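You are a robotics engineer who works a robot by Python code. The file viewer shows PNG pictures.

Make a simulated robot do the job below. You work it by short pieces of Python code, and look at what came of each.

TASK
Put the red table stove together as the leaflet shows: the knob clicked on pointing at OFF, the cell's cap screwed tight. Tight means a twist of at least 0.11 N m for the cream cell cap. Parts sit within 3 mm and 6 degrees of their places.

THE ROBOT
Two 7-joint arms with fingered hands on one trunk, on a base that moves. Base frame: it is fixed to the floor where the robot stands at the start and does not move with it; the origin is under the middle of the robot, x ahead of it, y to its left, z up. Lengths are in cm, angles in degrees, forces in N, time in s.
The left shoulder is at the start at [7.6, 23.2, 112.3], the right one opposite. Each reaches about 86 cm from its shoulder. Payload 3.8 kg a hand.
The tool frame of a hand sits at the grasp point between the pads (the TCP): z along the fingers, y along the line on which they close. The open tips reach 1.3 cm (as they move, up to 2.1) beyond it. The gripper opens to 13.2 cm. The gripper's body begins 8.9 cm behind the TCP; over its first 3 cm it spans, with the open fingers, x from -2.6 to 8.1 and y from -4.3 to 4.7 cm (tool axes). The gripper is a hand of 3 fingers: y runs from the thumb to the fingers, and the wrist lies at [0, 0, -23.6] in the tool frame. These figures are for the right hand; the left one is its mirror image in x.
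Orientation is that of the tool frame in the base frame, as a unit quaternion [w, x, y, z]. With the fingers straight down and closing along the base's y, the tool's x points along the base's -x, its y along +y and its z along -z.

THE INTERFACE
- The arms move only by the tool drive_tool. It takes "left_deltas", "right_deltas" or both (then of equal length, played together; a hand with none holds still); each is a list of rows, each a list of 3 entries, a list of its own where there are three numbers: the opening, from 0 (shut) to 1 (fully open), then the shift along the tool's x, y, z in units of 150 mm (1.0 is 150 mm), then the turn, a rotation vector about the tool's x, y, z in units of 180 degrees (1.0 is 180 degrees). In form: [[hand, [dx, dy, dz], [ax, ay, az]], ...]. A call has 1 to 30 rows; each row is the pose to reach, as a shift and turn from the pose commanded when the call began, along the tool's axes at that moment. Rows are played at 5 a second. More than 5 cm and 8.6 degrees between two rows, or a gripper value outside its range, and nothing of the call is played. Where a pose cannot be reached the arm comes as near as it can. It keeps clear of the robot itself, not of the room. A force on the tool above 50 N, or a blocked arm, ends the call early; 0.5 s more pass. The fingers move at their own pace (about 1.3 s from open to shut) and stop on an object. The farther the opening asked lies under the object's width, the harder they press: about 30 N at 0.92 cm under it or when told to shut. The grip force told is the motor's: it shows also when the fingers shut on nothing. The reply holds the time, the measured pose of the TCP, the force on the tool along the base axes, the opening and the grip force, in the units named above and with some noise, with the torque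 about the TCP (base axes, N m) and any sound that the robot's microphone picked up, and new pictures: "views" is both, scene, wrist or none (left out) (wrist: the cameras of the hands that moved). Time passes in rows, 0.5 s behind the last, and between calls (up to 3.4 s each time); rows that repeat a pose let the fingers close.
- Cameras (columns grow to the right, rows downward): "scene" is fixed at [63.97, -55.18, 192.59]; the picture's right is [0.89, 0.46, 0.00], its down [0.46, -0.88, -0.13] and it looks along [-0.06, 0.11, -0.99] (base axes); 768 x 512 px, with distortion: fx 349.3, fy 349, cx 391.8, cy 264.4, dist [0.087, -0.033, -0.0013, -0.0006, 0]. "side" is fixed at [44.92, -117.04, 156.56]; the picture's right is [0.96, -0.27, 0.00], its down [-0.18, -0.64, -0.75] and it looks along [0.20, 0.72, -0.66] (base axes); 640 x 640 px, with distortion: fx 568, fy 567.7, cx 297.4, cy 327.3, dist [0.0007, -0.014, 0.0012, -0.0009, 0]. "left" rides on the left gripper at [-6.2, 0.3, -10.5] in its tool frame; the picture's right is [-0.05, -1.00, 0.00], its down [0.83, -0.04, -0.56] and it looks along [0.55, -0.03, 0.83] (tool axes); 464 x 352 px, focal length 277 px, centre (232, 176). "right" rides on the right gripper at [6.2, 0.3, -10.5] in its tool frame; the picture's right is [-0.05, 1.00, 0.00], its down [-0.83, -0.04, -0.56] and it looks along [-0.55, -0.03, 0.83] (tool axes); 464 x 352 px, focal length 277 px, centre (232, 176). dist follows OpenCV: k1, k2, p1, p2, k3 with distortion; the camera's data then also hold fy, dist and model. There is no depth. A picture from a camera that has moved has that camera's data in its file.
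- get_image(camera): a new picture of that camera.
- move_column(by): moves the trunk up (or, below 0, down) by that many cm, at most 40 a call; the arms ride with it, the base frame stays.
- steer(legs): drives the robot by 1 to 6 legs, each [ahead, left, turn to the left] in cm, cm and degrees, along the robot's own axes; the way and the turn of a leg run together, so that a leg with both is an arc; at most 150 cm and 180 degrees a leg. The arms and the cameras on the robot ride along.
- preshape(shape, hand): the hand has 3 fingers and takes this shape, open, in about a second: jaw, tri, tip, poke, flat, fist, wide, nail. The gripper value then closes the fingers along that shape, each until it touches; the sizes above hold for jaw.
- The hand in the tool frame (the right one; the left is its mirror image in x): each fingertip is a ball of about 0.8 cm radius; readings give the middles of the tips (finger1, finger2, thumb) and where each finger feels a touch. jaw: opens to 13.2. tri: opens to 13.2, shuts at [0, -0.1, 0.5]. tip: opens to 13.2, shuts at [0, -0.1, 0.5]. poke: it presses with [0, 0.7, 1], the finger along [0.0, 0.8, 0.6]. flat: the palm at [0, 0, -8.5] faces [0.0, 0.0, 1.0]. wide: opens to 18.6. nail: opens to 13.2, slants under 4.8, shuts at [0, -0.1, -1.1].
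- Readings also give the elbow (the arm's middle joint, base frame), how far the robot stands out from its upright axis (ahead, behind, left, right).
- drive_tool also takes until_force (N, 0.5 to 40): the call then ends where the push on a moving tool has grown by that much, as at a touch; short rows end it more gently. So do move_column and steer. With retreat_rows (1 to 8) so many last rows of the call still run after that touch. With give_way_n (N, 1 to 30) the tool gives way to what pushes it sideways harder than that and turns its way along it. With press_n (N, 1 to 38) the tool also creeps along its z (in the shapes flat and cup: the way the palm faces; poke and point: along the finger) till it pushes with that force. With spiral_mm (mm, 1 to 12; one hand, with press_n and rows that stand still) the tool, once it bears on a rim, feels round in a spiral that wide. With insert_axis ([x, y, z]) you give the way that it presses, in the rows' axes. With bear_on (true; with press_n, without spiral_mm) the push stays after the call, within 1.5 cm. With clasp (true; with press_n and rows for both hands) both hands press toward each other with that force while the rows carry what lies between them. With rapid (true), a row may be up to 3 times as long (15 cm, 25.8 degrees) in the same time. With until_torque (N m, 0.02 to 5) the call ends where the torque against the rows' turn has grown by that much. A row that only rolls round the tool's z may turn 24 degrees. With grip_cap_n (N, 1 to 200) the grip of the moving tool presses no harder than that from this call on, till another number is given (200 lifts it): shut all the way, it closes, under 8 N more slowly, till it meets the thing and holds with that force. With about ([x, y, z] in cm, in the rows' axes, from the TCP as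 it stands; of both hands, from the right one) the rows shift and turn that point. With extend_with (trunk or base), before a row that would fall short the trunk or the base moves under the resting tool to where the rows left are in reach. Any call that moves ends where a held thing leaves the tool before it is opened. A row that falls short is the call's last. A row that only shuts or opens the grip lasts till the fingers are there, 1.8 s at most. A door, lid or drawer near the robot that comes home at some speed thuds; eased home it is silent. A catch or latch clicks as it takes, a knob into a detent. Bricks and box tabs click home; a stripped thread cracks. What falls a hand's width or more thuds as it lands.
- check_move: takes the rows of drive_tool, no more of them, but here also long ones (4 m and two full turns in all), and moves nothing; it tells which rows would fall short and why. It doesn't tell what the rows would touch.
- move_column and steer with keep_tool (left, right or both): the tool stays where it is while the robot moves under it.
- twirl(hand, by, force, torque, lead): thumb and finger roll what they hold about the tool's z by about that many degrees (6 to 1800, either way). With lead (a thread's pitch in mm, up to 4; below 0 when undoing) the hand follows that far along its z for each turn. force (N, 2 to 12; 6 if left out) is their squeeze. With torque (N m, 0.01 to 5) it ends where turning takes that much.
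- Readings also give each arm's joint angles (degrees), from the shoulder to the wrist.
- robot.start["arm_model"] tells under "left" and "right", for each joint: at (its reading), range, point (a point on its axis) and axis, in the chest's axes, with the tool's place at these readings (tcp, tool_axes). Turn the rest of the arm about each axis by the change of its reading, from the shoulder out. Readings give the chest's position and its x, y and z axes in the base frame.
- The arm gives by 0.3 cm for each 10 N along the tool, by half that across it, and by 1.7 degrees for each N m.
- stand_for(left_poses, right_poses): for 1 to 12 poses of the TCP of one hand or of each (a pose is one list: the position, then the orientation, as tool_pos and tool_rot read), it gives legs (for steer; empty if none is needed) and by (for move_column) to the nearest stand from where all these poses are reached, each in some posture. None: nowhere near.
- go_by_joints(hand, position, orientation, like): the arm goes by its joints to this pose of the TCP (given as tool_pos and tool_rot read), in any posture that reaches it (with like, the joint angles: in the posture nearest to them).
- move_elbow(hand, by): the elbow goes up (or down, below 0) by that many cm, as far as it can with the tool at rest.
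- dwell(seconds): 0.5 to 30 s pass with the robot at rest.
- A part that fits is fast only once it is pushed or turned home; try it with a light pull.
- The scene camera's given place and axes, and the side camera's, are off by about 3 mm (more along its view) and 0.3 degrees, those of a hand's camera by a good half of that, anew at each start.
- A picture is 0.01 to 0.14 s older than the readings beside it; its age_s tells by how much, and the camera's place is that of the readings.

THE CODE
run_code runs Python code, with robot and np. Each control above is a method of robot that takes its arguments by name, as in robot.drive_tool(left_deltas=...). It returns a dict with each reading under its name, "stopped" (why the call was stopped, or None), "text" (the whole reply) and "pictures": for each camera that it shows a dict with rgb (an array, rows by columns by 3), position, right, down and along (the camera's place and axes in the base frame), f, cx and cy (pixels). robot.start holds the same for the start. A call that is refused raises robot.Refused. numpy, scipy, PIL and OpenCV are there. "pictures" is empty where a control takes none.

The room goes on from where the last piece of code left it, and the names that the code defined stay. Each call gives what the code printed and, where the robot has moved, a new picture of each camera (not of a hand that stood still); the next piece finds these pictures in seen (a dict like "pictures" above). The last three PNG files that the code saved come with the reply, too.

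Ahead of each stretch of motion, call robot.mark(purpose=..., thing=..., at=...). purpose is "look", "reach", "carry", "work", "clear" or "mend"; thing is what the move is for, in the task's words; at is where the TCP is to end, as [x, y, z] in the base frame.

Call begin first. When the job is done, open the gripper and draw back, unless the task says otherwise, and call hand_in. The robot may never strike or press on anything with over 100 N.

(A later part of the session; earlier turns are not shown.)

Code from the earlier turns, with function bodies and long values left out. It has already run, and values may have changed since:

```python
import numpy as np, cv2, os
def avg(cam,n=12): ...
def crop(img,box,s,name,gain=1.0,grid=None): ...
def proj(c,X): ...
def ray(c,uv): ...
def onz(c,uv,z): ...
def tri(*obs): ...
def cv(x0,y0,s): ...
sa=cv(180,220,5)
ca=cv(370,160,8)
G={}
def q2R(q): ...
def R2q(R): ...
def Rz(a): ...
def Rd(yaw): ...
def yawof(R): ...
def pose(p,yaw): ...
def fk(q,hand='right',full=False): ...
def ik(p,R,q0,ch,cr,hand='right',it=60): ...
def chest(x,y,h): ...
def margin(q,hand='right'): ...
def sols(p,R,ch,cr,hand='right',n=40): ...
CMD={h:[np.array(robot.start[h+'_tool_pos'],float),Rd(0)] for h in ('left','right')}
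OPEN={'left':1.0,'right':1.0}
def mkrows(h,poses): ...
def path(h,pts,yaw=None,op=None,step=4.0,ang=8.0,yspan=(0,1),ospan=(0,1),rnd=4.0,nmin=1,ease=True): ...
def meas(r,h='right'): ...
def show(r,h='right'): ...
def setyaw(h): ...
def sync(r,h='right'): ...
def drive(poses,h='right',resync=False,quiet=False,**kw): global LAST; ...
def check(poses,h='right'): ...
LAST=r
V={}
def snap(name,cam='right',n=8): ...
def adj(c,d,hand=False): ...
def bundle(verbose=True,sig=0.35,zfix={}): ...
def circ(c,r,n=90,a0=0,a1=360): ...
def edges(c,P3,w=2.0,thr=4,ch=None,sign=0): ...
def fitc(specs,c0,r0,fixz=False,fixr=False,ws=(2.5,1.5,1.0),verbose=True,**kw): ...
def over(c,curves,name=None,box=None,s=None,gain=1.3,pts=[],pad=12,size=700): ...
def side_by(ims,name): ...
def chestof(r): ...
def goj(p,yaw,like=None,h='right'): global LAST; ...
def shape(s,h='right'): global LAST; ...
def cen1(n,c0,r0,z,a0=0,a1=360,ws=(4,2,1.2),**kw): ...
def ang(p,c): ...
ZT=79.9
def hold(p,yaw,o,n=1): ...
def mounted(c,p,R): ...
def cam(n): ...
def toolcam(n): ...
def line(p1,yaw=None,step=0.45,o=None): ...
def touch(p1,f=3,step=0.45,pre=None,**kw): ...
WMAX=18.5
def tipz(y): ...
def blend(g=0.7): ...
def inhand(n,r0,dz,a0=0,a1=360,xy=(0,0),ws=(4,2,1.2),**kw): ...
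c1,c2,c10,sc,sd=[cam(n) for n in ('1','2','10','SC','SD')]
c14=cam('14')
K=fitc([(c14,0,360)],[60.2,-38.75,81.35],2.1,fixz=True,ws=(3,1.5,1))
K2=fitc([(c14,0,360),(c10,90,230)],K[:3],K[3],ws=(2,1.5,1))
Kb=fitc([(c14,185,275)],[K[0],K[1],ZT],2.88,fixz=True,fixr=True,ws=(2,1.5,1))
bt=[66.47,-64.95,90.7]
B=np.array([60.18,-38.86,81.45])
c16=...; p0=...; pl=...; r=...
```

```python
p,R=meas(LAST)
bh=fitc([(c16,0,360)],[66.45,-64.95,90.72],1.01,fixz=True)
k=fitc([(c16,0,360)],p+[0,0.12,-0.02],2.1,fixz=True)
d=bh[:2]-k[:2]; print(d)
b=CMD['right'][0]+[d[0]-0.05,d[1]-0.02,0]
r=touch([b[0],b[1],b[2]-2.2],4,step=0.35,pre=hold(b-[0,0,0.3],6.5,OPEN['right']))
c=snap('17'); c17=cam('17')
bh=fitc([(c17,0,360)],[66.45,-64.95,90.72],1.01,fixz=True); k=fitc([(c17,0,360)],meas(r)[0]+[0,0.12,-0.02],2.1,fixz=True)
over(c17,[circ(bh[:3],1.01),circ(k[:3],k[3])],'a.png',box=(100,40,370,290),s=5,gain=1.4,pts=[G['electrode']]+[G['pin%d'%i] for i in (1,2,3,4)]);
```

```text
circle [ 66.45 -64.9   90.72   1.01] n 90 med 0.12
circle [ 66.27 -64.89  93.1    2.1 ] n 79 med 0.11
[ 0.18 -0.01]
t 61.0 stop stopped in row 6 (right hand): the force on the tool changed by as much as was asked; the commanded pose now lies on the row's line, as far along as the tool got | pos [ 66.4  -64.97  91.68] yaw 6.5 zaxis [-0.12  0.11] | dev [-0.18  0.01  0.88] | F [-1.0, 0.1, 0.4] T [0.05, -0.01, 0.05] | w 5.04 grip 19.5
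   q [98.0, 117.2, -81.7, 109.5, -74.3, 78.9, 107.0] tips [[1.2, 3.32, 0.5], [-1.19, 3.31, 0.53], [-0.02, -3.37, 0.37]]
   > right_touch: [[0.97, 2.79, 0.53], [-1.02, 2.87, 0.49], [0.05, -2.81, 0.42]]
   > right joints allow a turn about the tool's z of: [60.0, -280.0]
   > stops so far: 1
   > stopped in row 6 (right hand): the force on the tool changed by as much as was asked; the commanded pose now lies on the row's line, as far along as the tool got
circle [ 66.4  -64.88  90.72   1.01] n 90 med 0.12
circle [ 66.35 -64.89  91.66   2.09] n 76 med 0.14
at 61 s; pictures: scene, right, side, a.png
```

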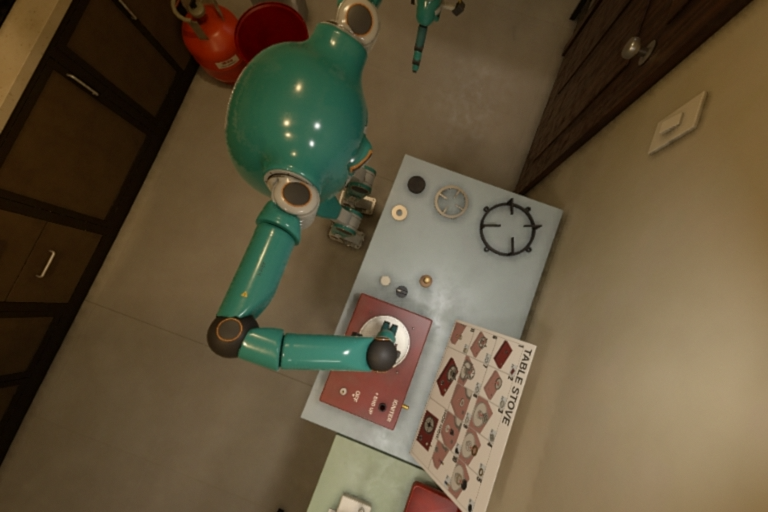

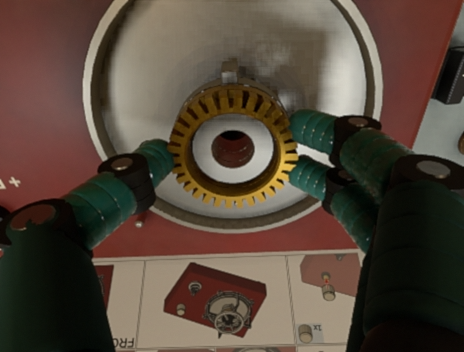

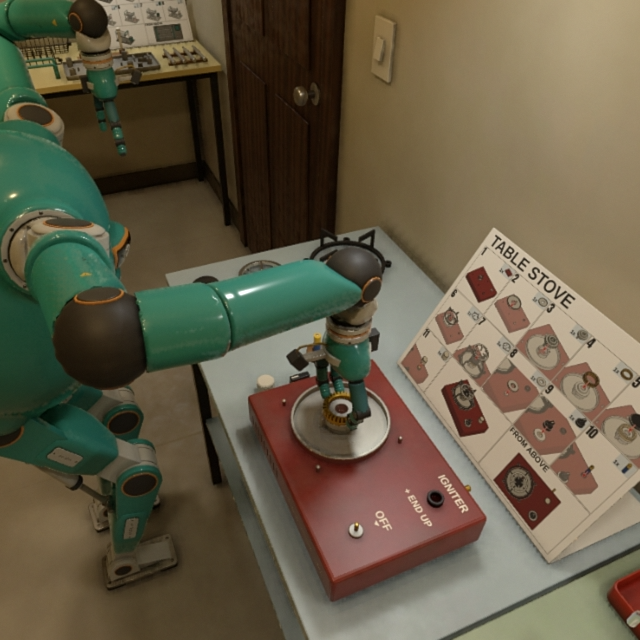

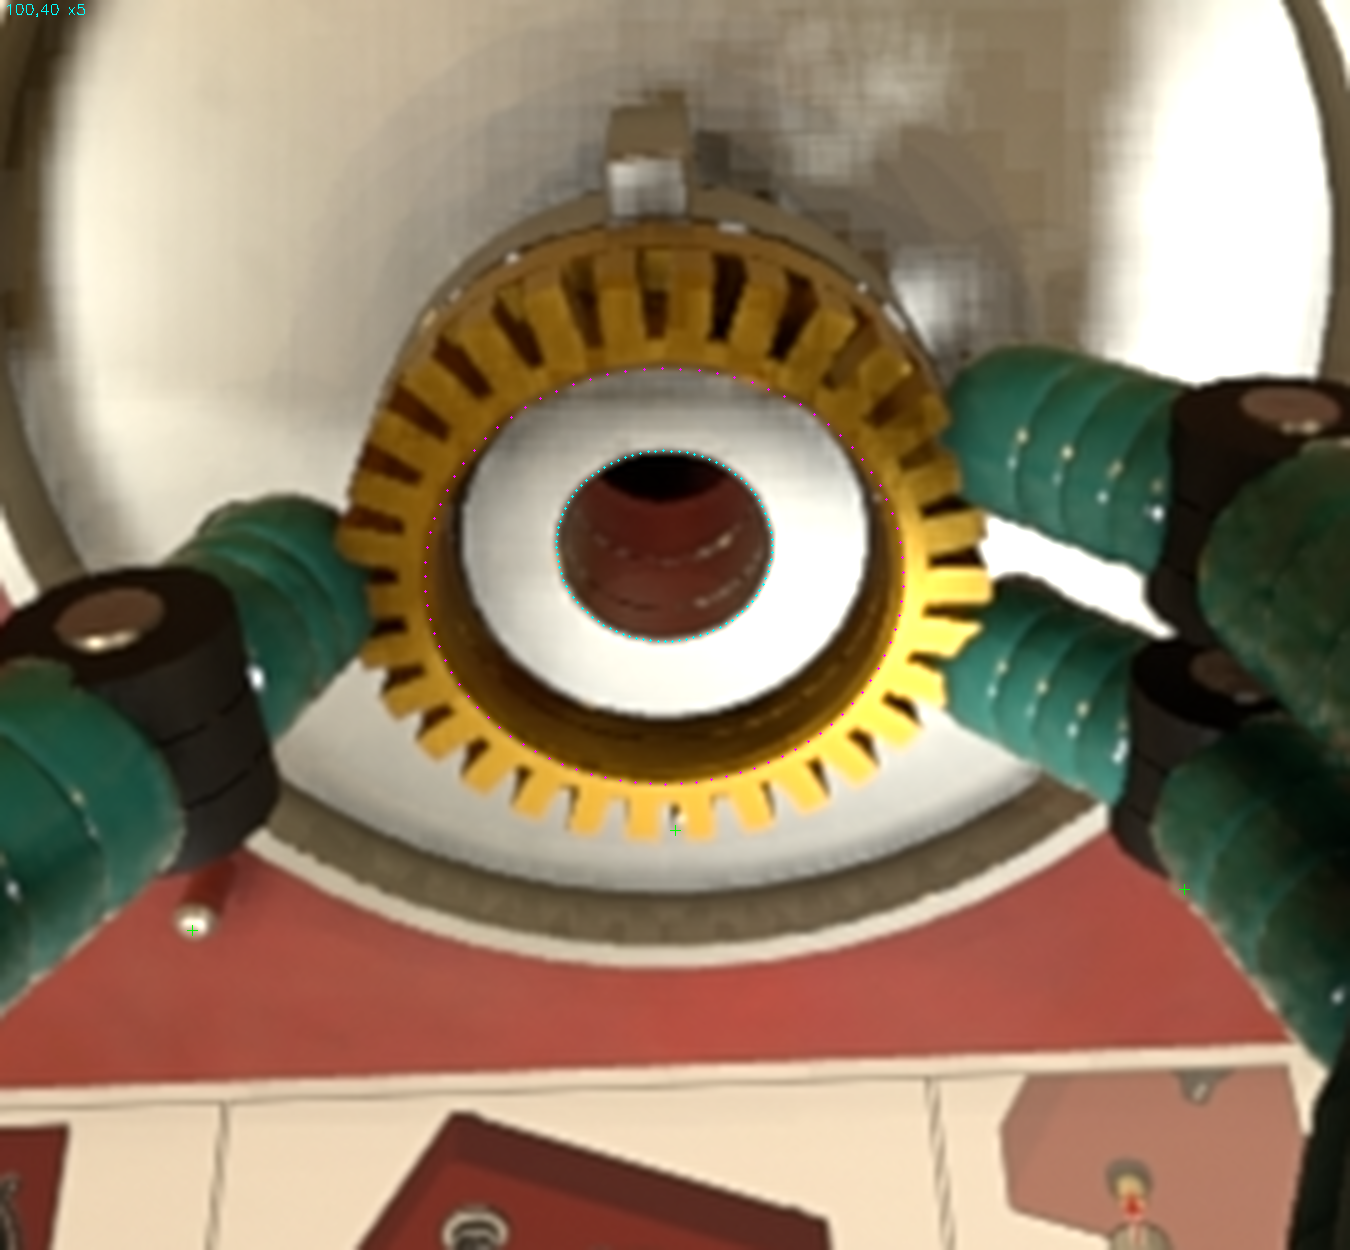

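```python
c0,c2,c10,sc,sd=[cam(n) for n in ('0','2','10','SC','SD')]
Q=fitc([(c0,-60,80),(c2,90,220),(sd,20,150),(sc,0,360)],G['blackcap'],2.9,ws=(2,1,1))
Qb=fitc([(c0,140,260),(c2,-80,20),(sd,220,320),(c10,-110,-20)],Q[:3]-[0,0,0.6],Q[3],fixr=True,ws=(2,1,1))
side_by([over(c,[circ(Q[:3],Q[3]),circ(Qb[:3],Qb[3]),circ([Q[0],Q[1],ZT],1.9)],gain=1.6,size=500,pad=6) for c in (c0,c2,sd)],'a.png')
p0=CMD['right'][0].copy()
pl=path('right',[[p0[0],p0[1],96],[63,-38,95],[Q[0],Q[1],93],[Q[0],Q[1],84.5]],yaw=100,op=8.2/WMAX,yspan=(0.15,0.85),rnd=7,step=3.8)
check(pl);
```

```text
circle [ 52.62 -15.61  81.22   2.94] n 189 med 0.13
circle [ 52.74 -15.49  80.53   2.94] n 73 med 0.13
18 rows: every row is in reach
right fingertips at the last pose, as now bent (base frame): [[49.6, -17.3, 84.1], [49.2, -14.9, 84.1], [56.0, -15.0, 84.2]]
at 61 s; pictures: scene, side, a.png
```

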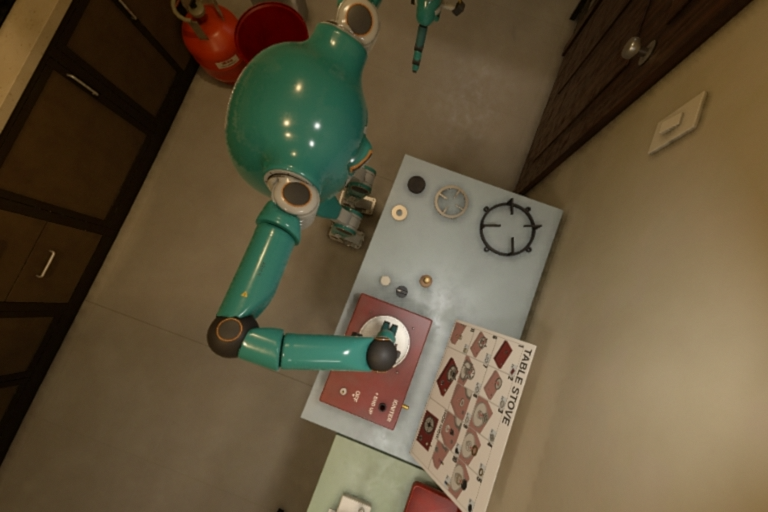

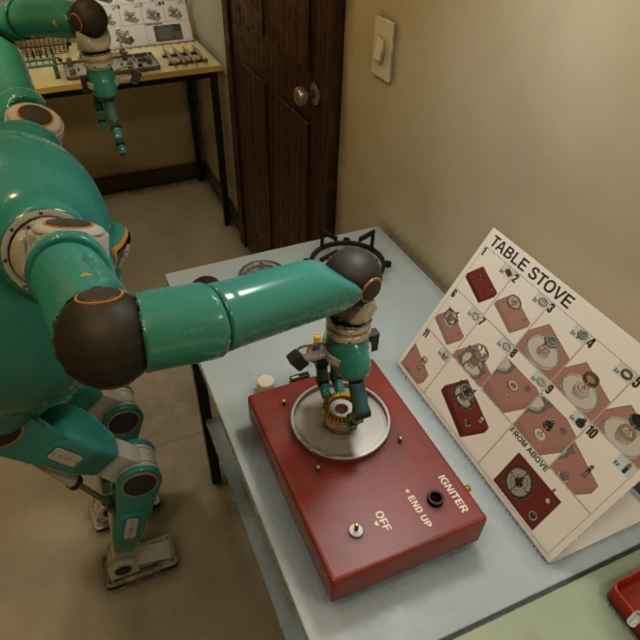

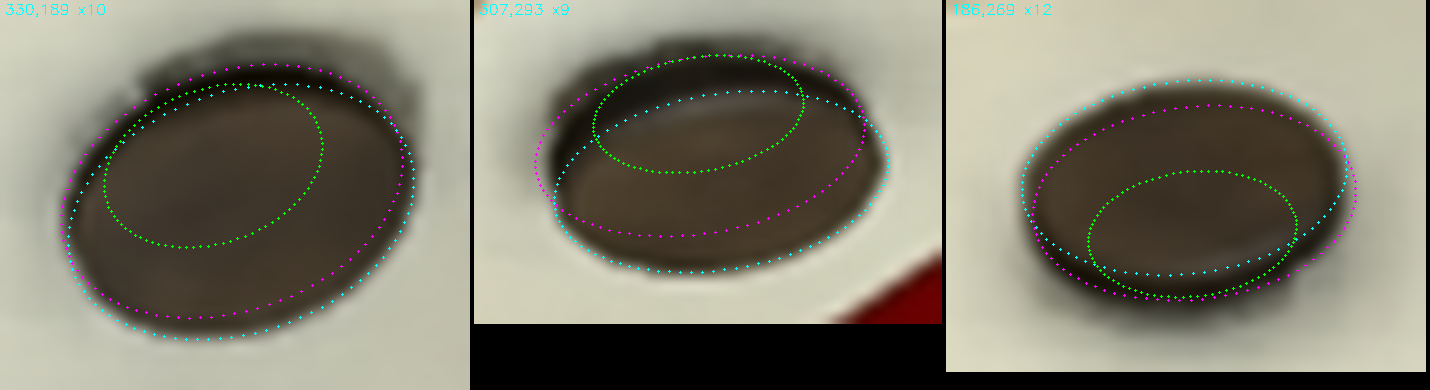

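```python
robot.mark(purpose='clear',thing='brass flame ring',at=[float(p0[0]),float(p0[1]),96])
r=drive(hold(p0,6.5,7.6/WMAX,1),quiet=True)
robot.mark(purpose='reach',thing='black burner cap',at=[float(Q[0]),float(Q[1]),81.35])
pl=path('right',[[p0[0],p0[1],96.5],[63,-38,95],[Q[0],Q[1],93],[Q[0],Q[1],84.5]],yaw=100,op=8.0/WMAX,yspan=(0.15,0.85),rnd=7,step=3.8)
r=drive(pl)
c=snap('18'); c18=cam('18')
Q2=fitc([(c18,-10,200)],Q[:3],2.92,fixz=True,ws=(4,2,1))
over(c18,[circ(Q2[:3],Q2[3]),circ(Q2[:3]-[0,0,0.7],Q2[3])],'a.png',box=(0,0,464,352),s=3,gain=1.5);
V['SD18']=avg('side',8); V['SC18']=avg('scene',8)
bt=np.array([66.43,-64.92,91.62])
side_by([over(cam(n),[circ(bt,2.1),circ(bt,2.85)],gain=1.2,size=700,pad=14) for n in ('SD18','SC18')],'b.png')
```

```text
t 66.1 stop None | pos [ 52.82 -15.39  84.59] yaw 100.0 zaxis [-0.09  0.07] | dev [0.2  0.22 0.09] | F [-0.2, 1.0, -0.6] T [-0.03, 0.0, 0.03] | w 7.78 grip 0.0
   q [110.6, 37.0, -79.8, 122.2, -91.9, 84.1, 108.7] tips [[1.2, 4.75, 0.54], [-1.22, 4.68, 0.53], [-0.07, -4.83, 0.4]]
   > right joints allow a turn about the tool's z of: [60.0, -280.0]
   > stops so far: 1
circle [ 52.64 -15.6   81.22   2.93] n 52 med 0.06
at 66 s; pictures: scene, right, side, a.png, b.png
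```

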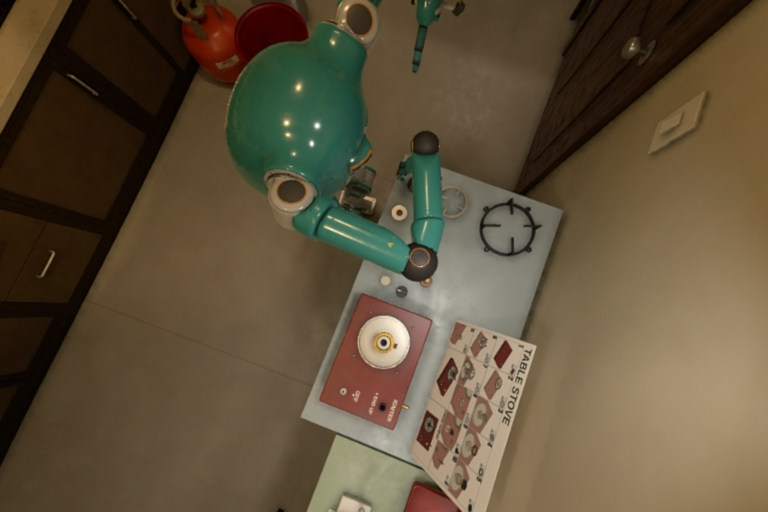

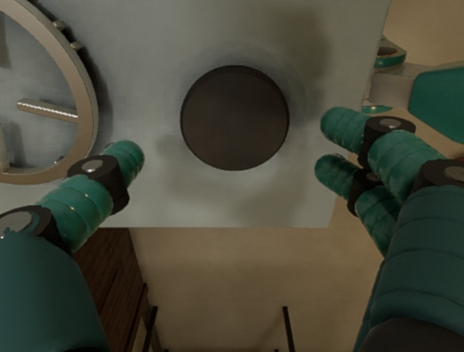

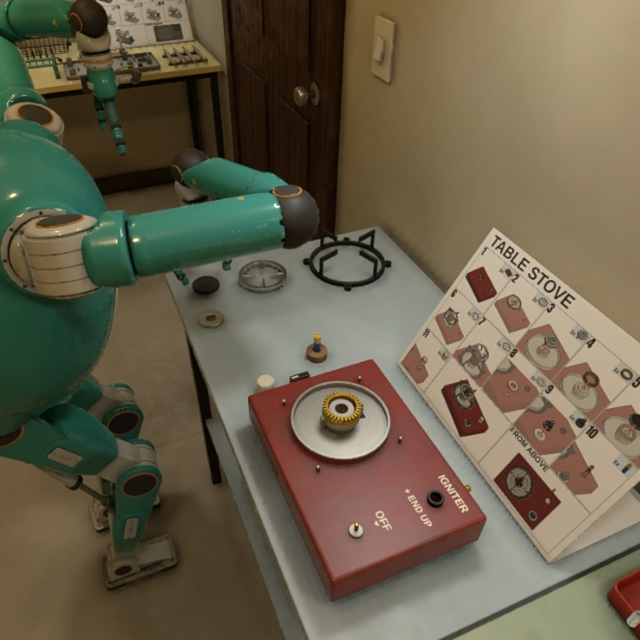

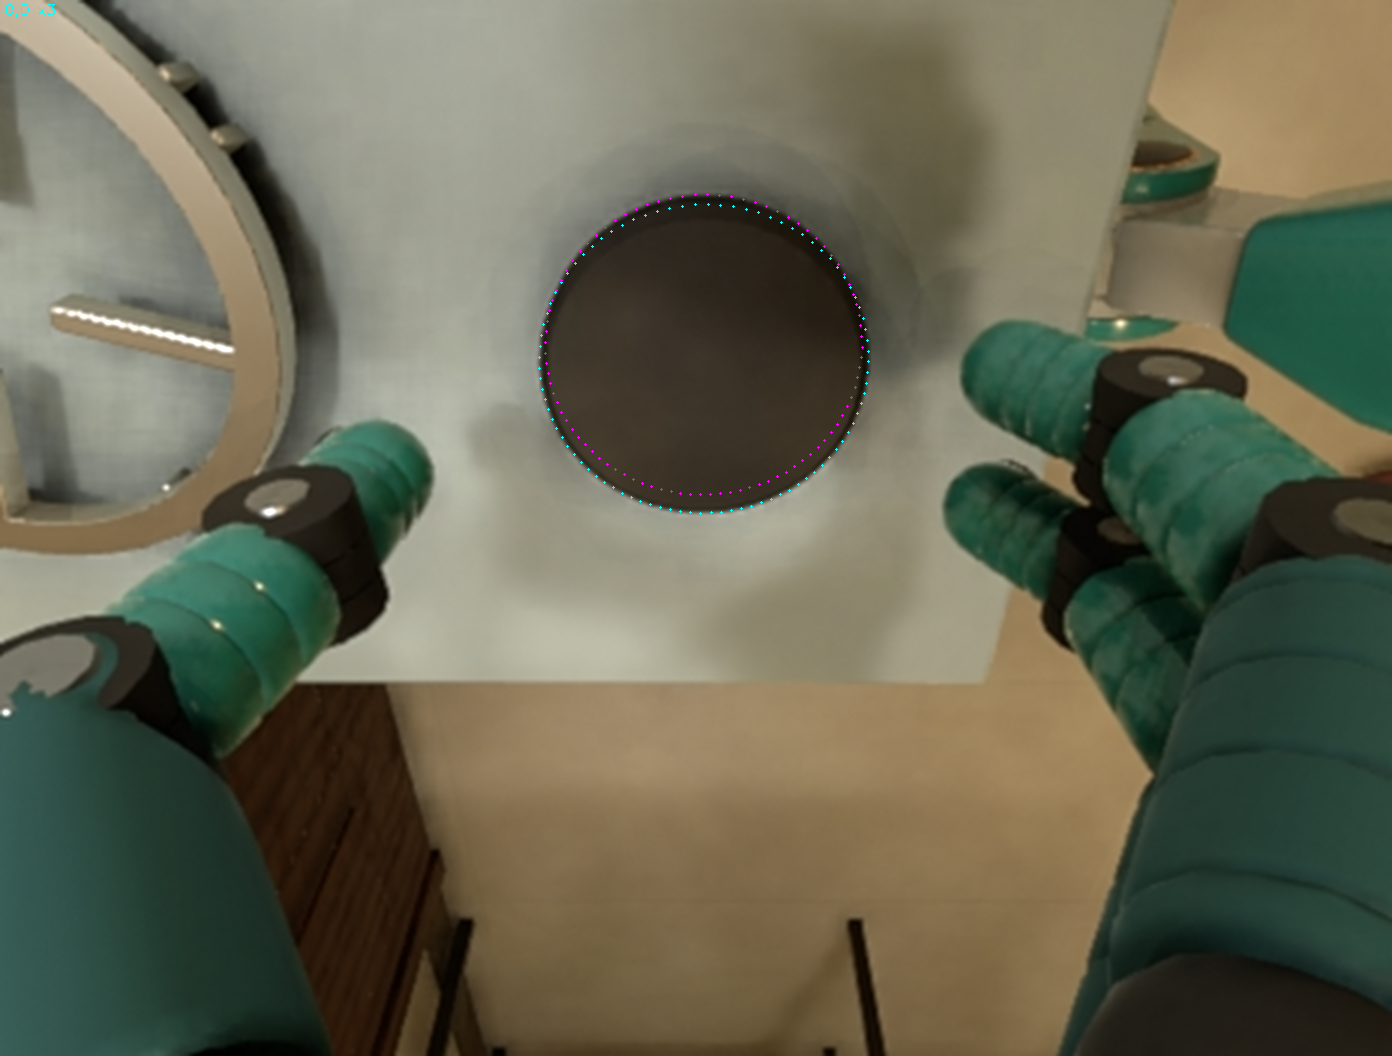

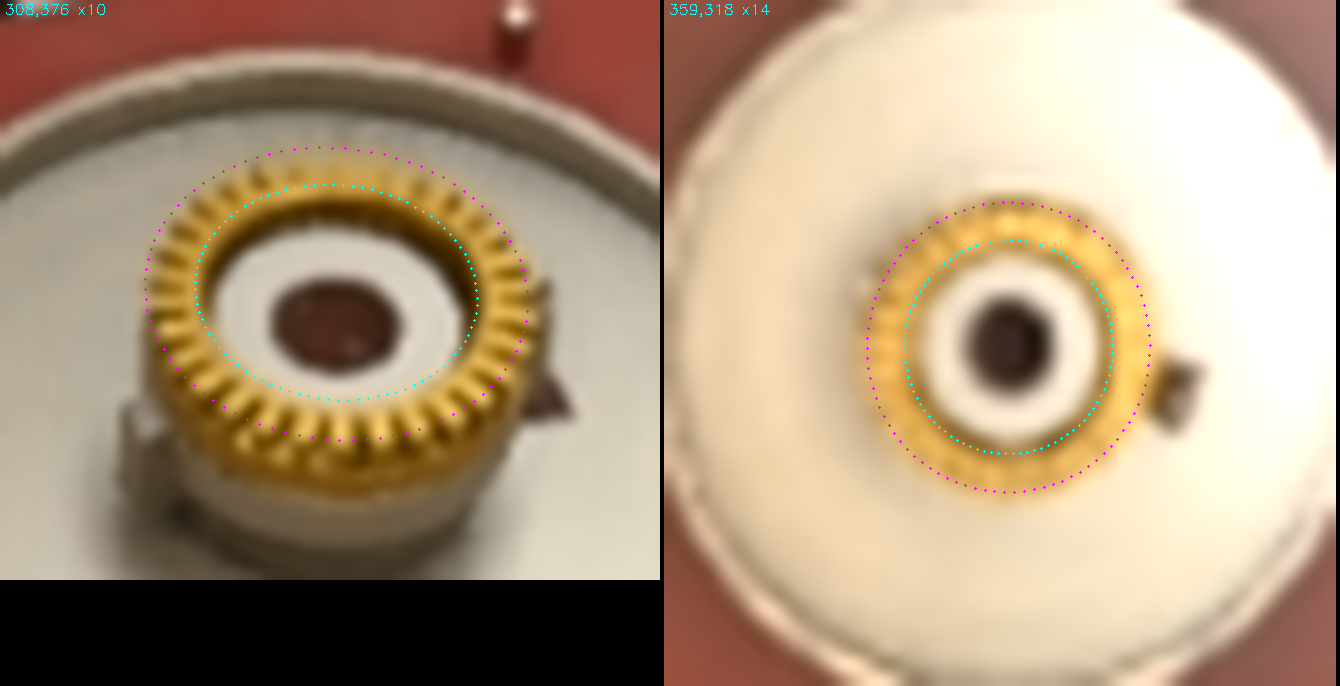

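```python
blend(0.3)
B=np.array([52.64,-15.6,81.35])
pl=path('right',[B],yaw=100,op=7.3/WMAX,step=1.4)
r=drive(pl+hold(B,100,4.0/WMAX,3),grip_cap_n=18)
c=snap('19'); k19=inhand('19',2.93,-0.15,-60,60,fixz=True,fixr=True)
if r['right_finger_force']>10 and r['right_width']>4.3:
    C=np.array([66.47,-64.95,0]); p0=CMD['right'][0].copy()
    robot.mark(purpose='carry',thing='black burner cap',at=[66.45,-64.95,92.5])
    pl=path('right',[[p0[0],p0[1],92],[63,-38,96.5],[C[0],C[1],97],[C[0],C[1],94.3]],yaw=6.5,yspan=(0.15,0.85),rnd=7,step=3.4)
    r=drive(pl+pl[-1:])
    c=snap('20'); c20=cam('20'); V['SD20']=avg('side',6)
    over(c20,[circ([66.43,-64.92,91.62],2.85)],'a.png',box=(100,40,370,290),s=5,gain=1.4,pts=[G['electrode']]+[G['pin%d'%i] for i in (1,2,3,4)]);
```

```text
t 68.4 stop None | pos [ 52.53 -15.53  81.5 ] yaw 99.8 zaxis [-0.16 -0.01] | dev [-0.11  0.07  0.15] | F [0.1, 0.4, -0.3] T [0.01, 0.01, 0.0] | w 5.12 grip 18.0
   q [107.4, 35.8, -82.7, 121.6, -96.6, 82.4, 109.0] tips [[1.13, 3.38, 0.56], [-1.17, 3.33, 0.56], [0.05, -3.39, 0.36]]
   > right_touch: [[0.87, 2.92, 0.54], [-1.0, 2.92, 0.47], [0.04, -2.89, 0.38]]
   > right joints allow a turn about the tool's z of: [60.0, -280.0]
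   > stops so far: 1
circle [-0.1   0.07 -0.15  2.93] n 30 med 0.07
t 72.8 stop None | pos [ 66.34 -64.95  94.16] yaw 6.3 zaxis [-0.23 -0.01] | dev [-0.13  0.   -0.14] | F [-0.5, 0.6, -1.8] T [-0.01, -0.02, 0.0] | w 5.11 grip 18.3
   q [97.5, 118.3, -76.9, 108.9, -72.5, 83.2, 106.9] tips [[1.13, 3.38, 0.56], [-1.17, 3.33, 0.56], [0.05, -3.39, 0.36]]
   > right_touch: [[0.91, 2.94, 0.51], [-0.96, 2.86, 0.51], [0.0, -2.87, 0.43]]
   > right joints allow a turn about the tool's z of: [60.0, -280.0]
   > stops so far: 1
at 73 s; pictures: scene, right, side, a.png
```

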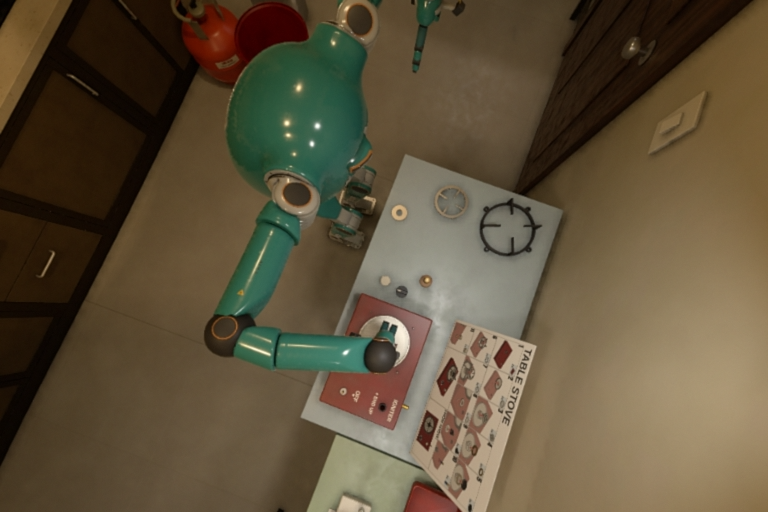

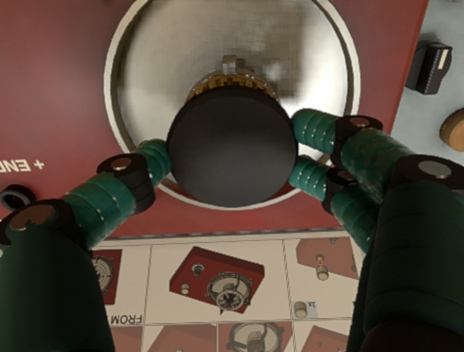

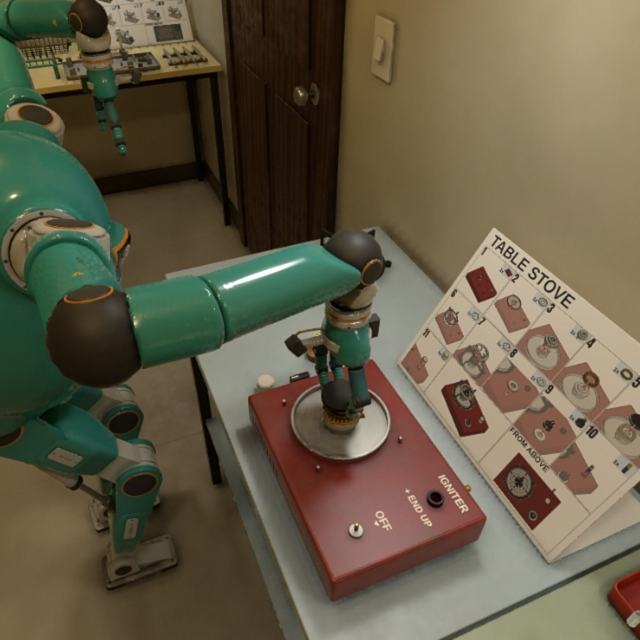

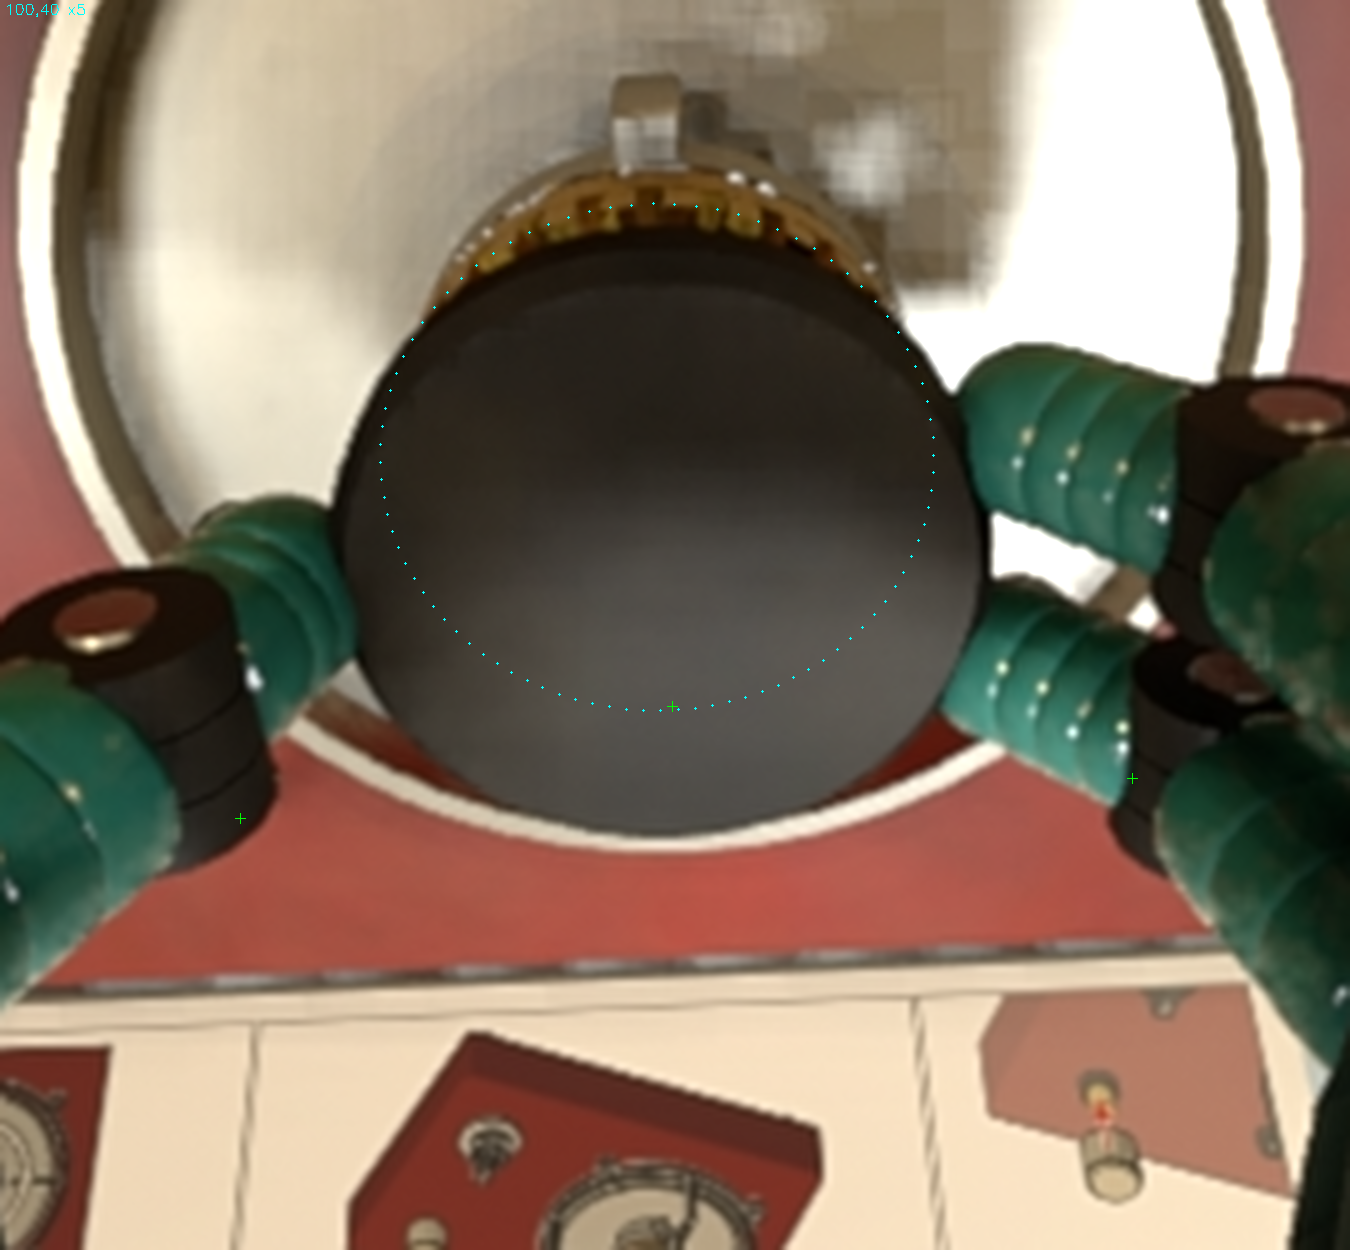

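```python
t20=fitc([(c20,100,135),(c20,225,280),(c20,-20,20)],[66.45,-64.95,88.68],7.52,fixz=True,fixr=True,ws=(3,2,1))
t17=fitc([(c17,100,135),(c17,225,280),(c17,-20,20)],[66.45,-64.95,88.68],7.52,fixz=True,fixr=True,ws=(3,2,1))
p,R=meas(LAST)
k1=fitc([(c20,-50,60)],p+[0,0.07,-0.28],2.93,fixz=True,fixr=True); k2=fitc([(c20,130,250)],p+[0,0.07,-0.95],2.93,fixz=True,fixr=True)
tgt=np.array([66.37,-64.89])+t20[:2]-t17[:2]; d=tgt-(k1[:2]+k2[:2])/2; print(tgt,d)
d=np.clip(d,-0.25,0.25)
b=CMD['right'][0]+[d[0]-0.03,d[1],0]
r=touch([b[0],b[1],b[2]-2.3],4,step=0.35,pre=hold(b-[0,0,0.3],6.5,OPEN['right']))
c=snap('21'); V['SD21']=avg('side',6)
crop(V['21']['f32'],(100,40,370,290),5,'a.png',1.5); crop(V['SD21']['f32'],(305,375,375,445),14,'b.png',1.4);
```

```text
circle [ 66.39 -64.88  88.68   7.52] n 31 med 0.15
circle [ 66.41 -64.96  88.68   7.52] n 22 med 0.33
circle [ 66.36 -64.93  93.88   2.93] n 22 med 0.17
circle [ 66.26 -64.89  93.21   2.93] n 27 med 0.15
[ 66.35 -64.81] [0.04 0.1 ]
t 74.9 stop stopped in row 7 (right hand): the force on the tool changed by as much as was asked; the commanded pose now lies on the row's line, as far along as the tool got | pos [ 66.4  -64.7   92.39] yaw 6.3 zaxis [-0.11 -0.01] | dev [-0.08  0.15  0.39] | F [0.1, -0.3, 0.0] T [-0.01, -0.03, -0.01] | w 5.09 grip 17.6
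   q [95.5, 117.7, -78.1, 109.6, -73.4, 79.8, 107.2] tips [[1.13, 3.38, 0.56], [-1.17, 3.33, 0.56], [0.05, -3.39, 0.36]]
   > right_touch: [[0.94, 2.88, 0.53], [-1.03, 2.8, 0.47], [0.02, -2.76, 0.46]]
   > right joints allow a turn about the tool's z of: [60.0, -280.0]
   > stops so far: 1
   > stopped in row 7 (right hand): the force on the tool changed by as much as was asked; the commanded pose now lies on the row's line, as far along as the tool got
at 75 s; pictures: scene, right, side, a.png, b.png
```

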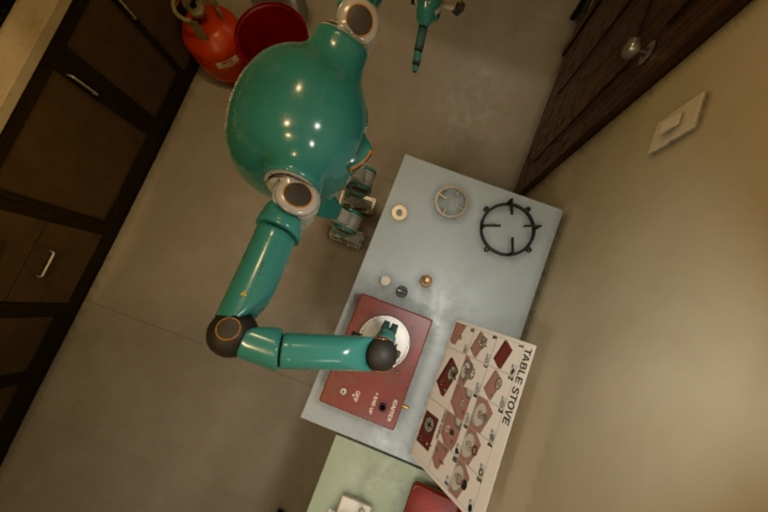

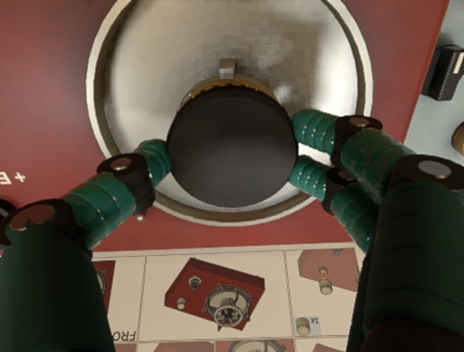

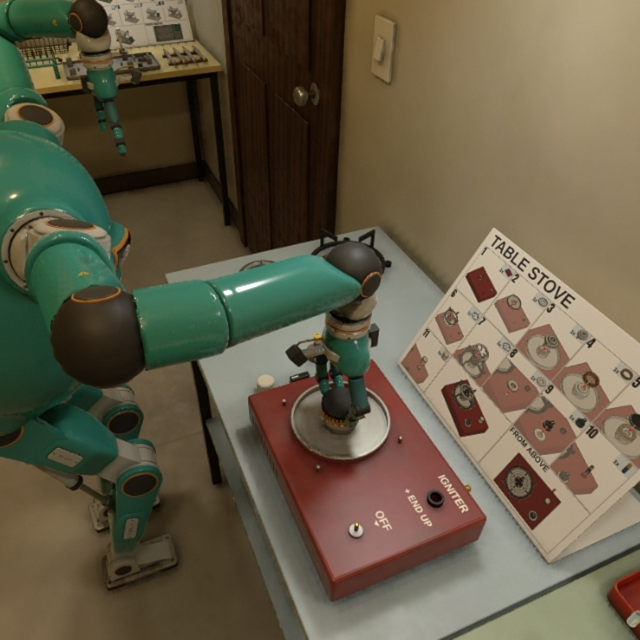

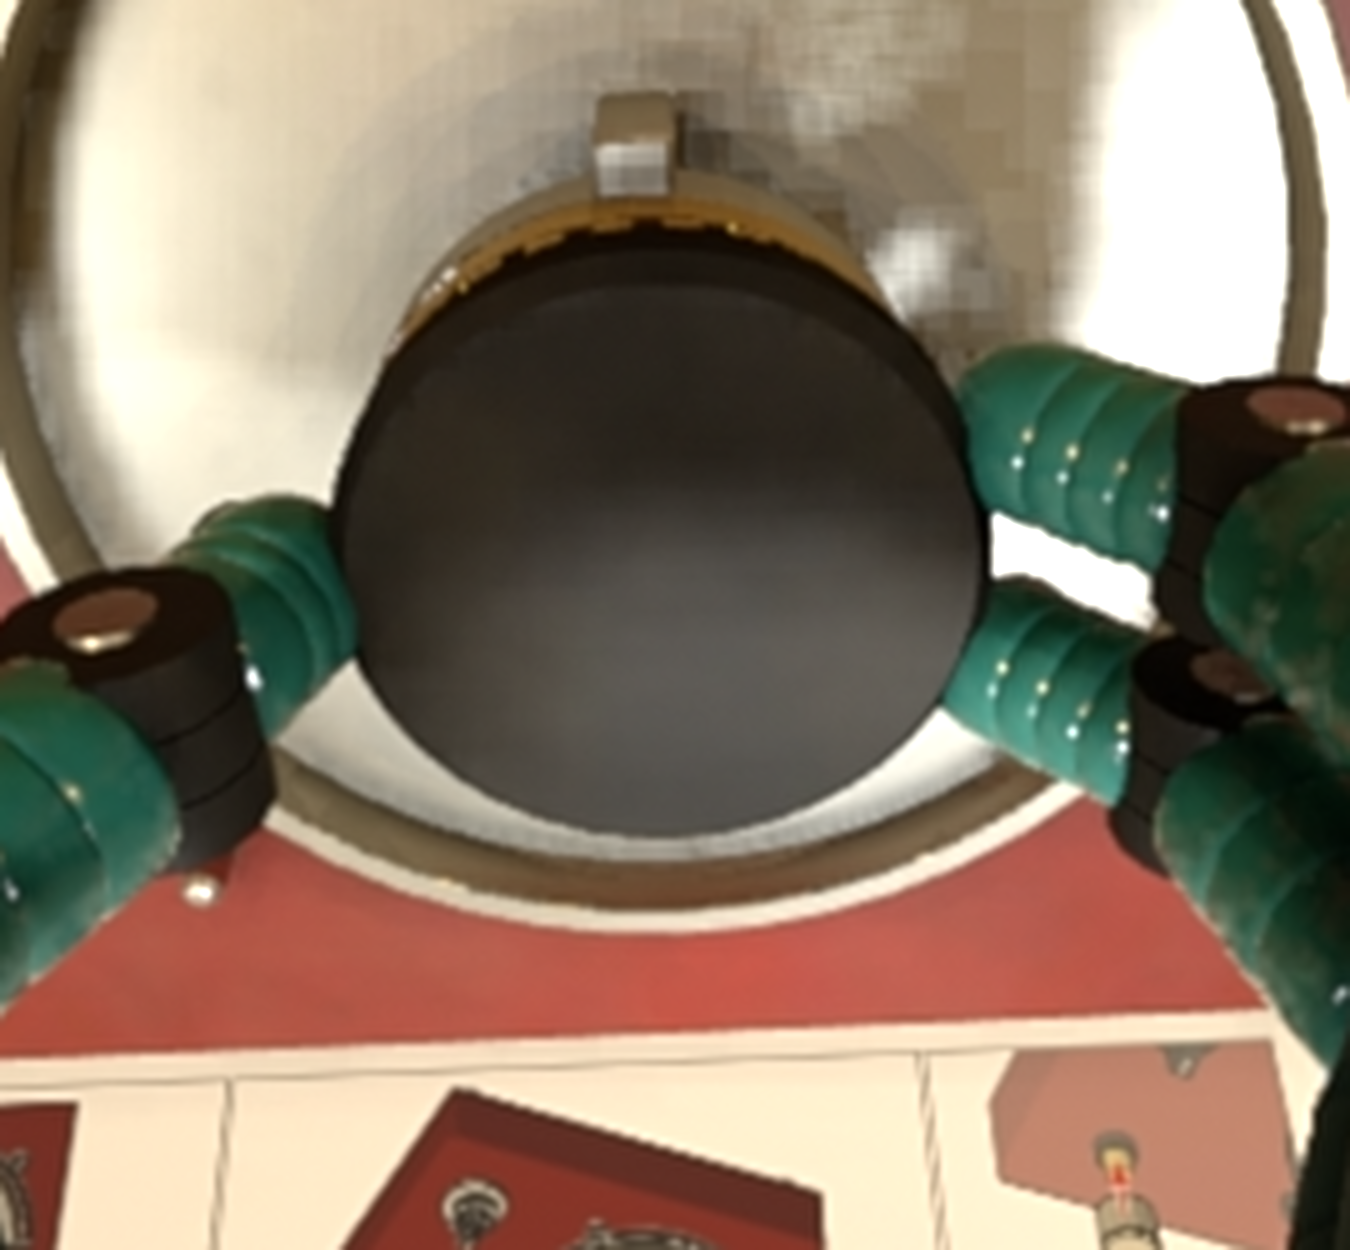

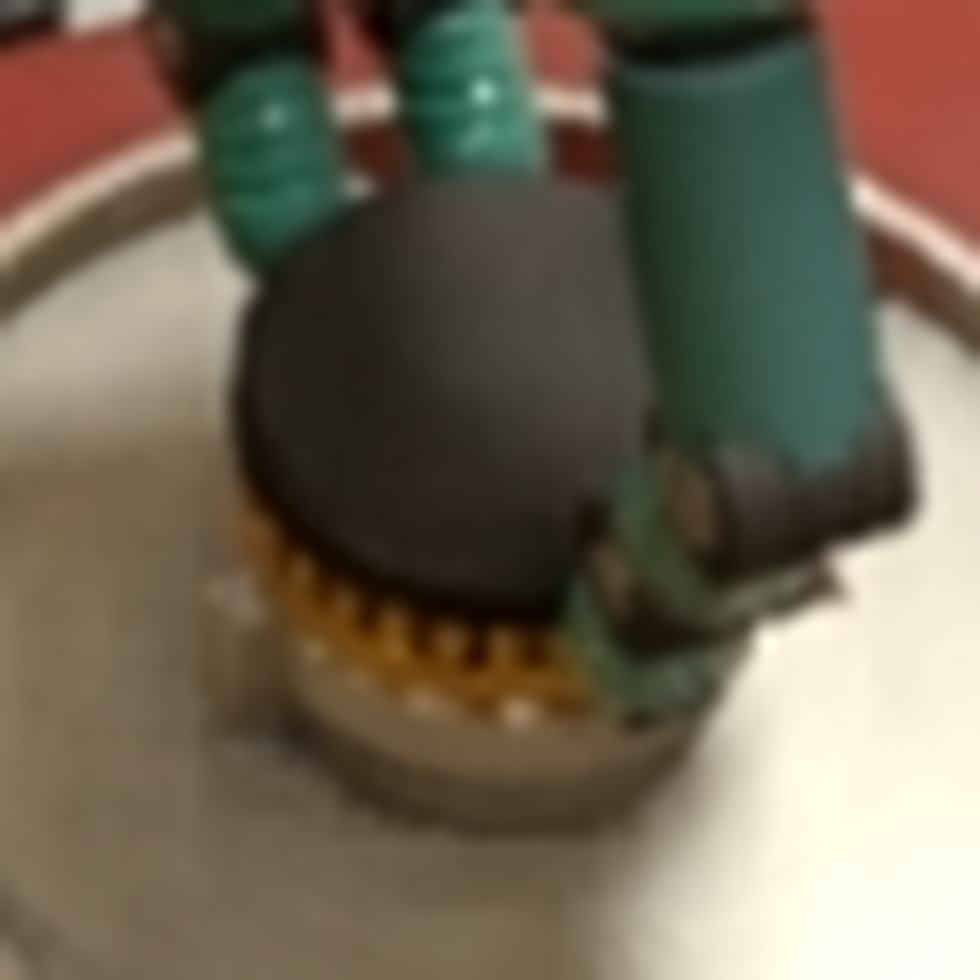

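```python
c21=cam('21'); p,R=meas(LAST)
t21=fitc([(c21,100,135),(c21,225,280),(c21,-20,20)],[66.45,-64.95,88.68],7.52,fixz=True,fixr=True,ws=(3,2,1))
k1=fitc([(c21,-50,60)],p+[0,0.07,-0.2],2.93,fixz=True,fixr=True); k2=fitc([(c21,130,250)],p+[0,0.07,-0.8],2.93,fixz=True,fixr=True)
print(onz(c21,(100+199/5,40+890/5),G['pin3'][2])-G['pin3'], G['collar'])
# pan support from the earlier views
c0,c2,sc,sd=[cam(n) for n in ('0','2','SC','SD')]
E=np.array([G[k] for k in ('eyeA','eyeB','eyeC','eyeD')]); S0=E.mean(0); print(E,S0,[ang(e,S0) for e in E])
a=cv(50,150,7)
for nm,o in {'tip2':[(sd,sa(902,152)),(sc,ca(1140,619)),(c2,a(637,571))],'tip3':[(sd,sa(897,92)),(sc,ca(1228,528)),(c2,a(408,700))],'tip1':[(sd,sa(784,150)),(sc,ca(1046,524)),(c2,a(875,762))],'out3':[(sd,sa(972,48)),(sc,ca(1377,526)),(c2,a(48,666))],'out4':[(sd,sa(707,42)),(sc,ca(1137,305)),(c2,a(640,1055))]}.items():
    X,e=tri(*o); print(nm,X,e,ang(X,S0))
zt=85.85
print('arm width',np.linalg.norm(onz(c2,a(618,292),zt)-onz(c2,a(668,292),zt)), 'arm height: ',[ (z,onz(c2,a(887,703),z)) for z in (84.8,84.6,84.4)])
```

```text
circle [ 66.46 -64.85  88.68   7.52] n 21 med 0.28
circle [ 66.35 -64.65  92.19   2.93] n 27 med 0.11
circle [ 66.29 -64.64  91.59   2.93] n 26 med 0.13
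[-0.1   0.13  0.  ] [ 66.43 -64.93  89.13]
[[ 76.53 -12.4   80.72]
 [ 82.48 -24.29  80.75]
 [ 94.44 -18.3   80.66]
 [ 88.53  -6.42  80.77]] [ 85.49 -15.35  80.73] [(161.75841334186757, 9.44048757967587), (-108.63209854509184, 9.432709325246185), (-18.251553143024594, 9.416428810821317), (71.22186321283556, 9.434541879750697)]
tip2 [ 87.11 -18.73  85.67] [0.0, 0.06, 0.06] (-64.35403404761945, 3.742116820204833)
tip3 [ 88.64 -13.93  85.54] [0.05, 0.1, 0.06] (24.327763570970863, 3.451061468569397)
tip1 [ 82.23 -16.97  85.55] [0.05, 0.06, 0.02] (-153.74034787571125, 3.6414833815695964)
out3 [ 93.42 -11.33  85.54] [0.06, 0.09, 0.08] (26.888160494211956, 8.893462232665296)
out4 [81.59 -7.52 85.59] [0.03, 0.03, 0.02] (116.44873656198297, 8.751231336114618)
arm width 0.645268903010896 arm height:  [(84.8, array([ 82.41, -17.44,  84.8 ])), (84.6, array([ 82.32, -17.22,  84.6 ])), (84.4, array([ 82.23, -17.  ,  84.4 ]))]
at 75 s; pictures: none, as the robot has not moved
```

```python
p0=CMD['right'][0]+[0.04,-0.14,0.0]
r=drive(hold(p0,6.5,OPEN['right'],2)+hold(p0,6.5,7.6/WMAX,1),quiet=True)
u=np.array([np.cos(np.radians(206.6)),np.sin(np.radians(206.6)),0]); A=np.r_[S0[:2],0]+5.1*u
robot.mark(purpose='reach',thing='pan support',at=[float(A[0]),float(A[1]),85.55])
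pl=path('right',[[p0[0],p0[1],98],[A[0],A[1],96],[A[0],A[1],89]],yaw=26.6,op=4.0/WMAX,yspan=(0.2,0.8),ospan=(0.3,0.8),rnd=7,step=4)
r=drive(pl)
c=snap('22'); c22=cam('22'); V['SD22']=avg('side',8); V['SC22']=avg('scene',8)
over(c22,[circ(e,0.8,24) for e in E],'a.png',box=(0,0,464,352),s=3,gain=1.6,pts=[np.r_[S0[:2],85.6]+rr*u for rr in (3.5,5.1,8.8)]);
bt=np.array([66.43,-64.93,92.25])
side_by([over(cam(n),[circ(bt,2.93)],gain=1.3,size=700,pad=14) for n in ('SD22','SC22')],'b.png')
```

```text
t 80.1 stop None | pos [ 80.72 -17.75  89.05] yaw 26.5 zaxis [-0.11 -0.03] | dev [-0.21 -0.11  0.05] | F [-0.2, -0.2, -0.5] T [-0.02, 0.0, 0.0] | w 3.86 grip 0.0
   q [111.6, 36.9, -74.6, 65.7, -87.6, 90.7, 126.0] tips [[1.19, 2.8, 0.51], [-1.25, 2.81, 0.56], [-0.04, -2.87, 0.4]]
   > right joints allow a turn about the tool's z of: [40.0, -290.0]
   > stops so far: 1
at 80 s; pictures: scene, right, side, a.png, b.png
```

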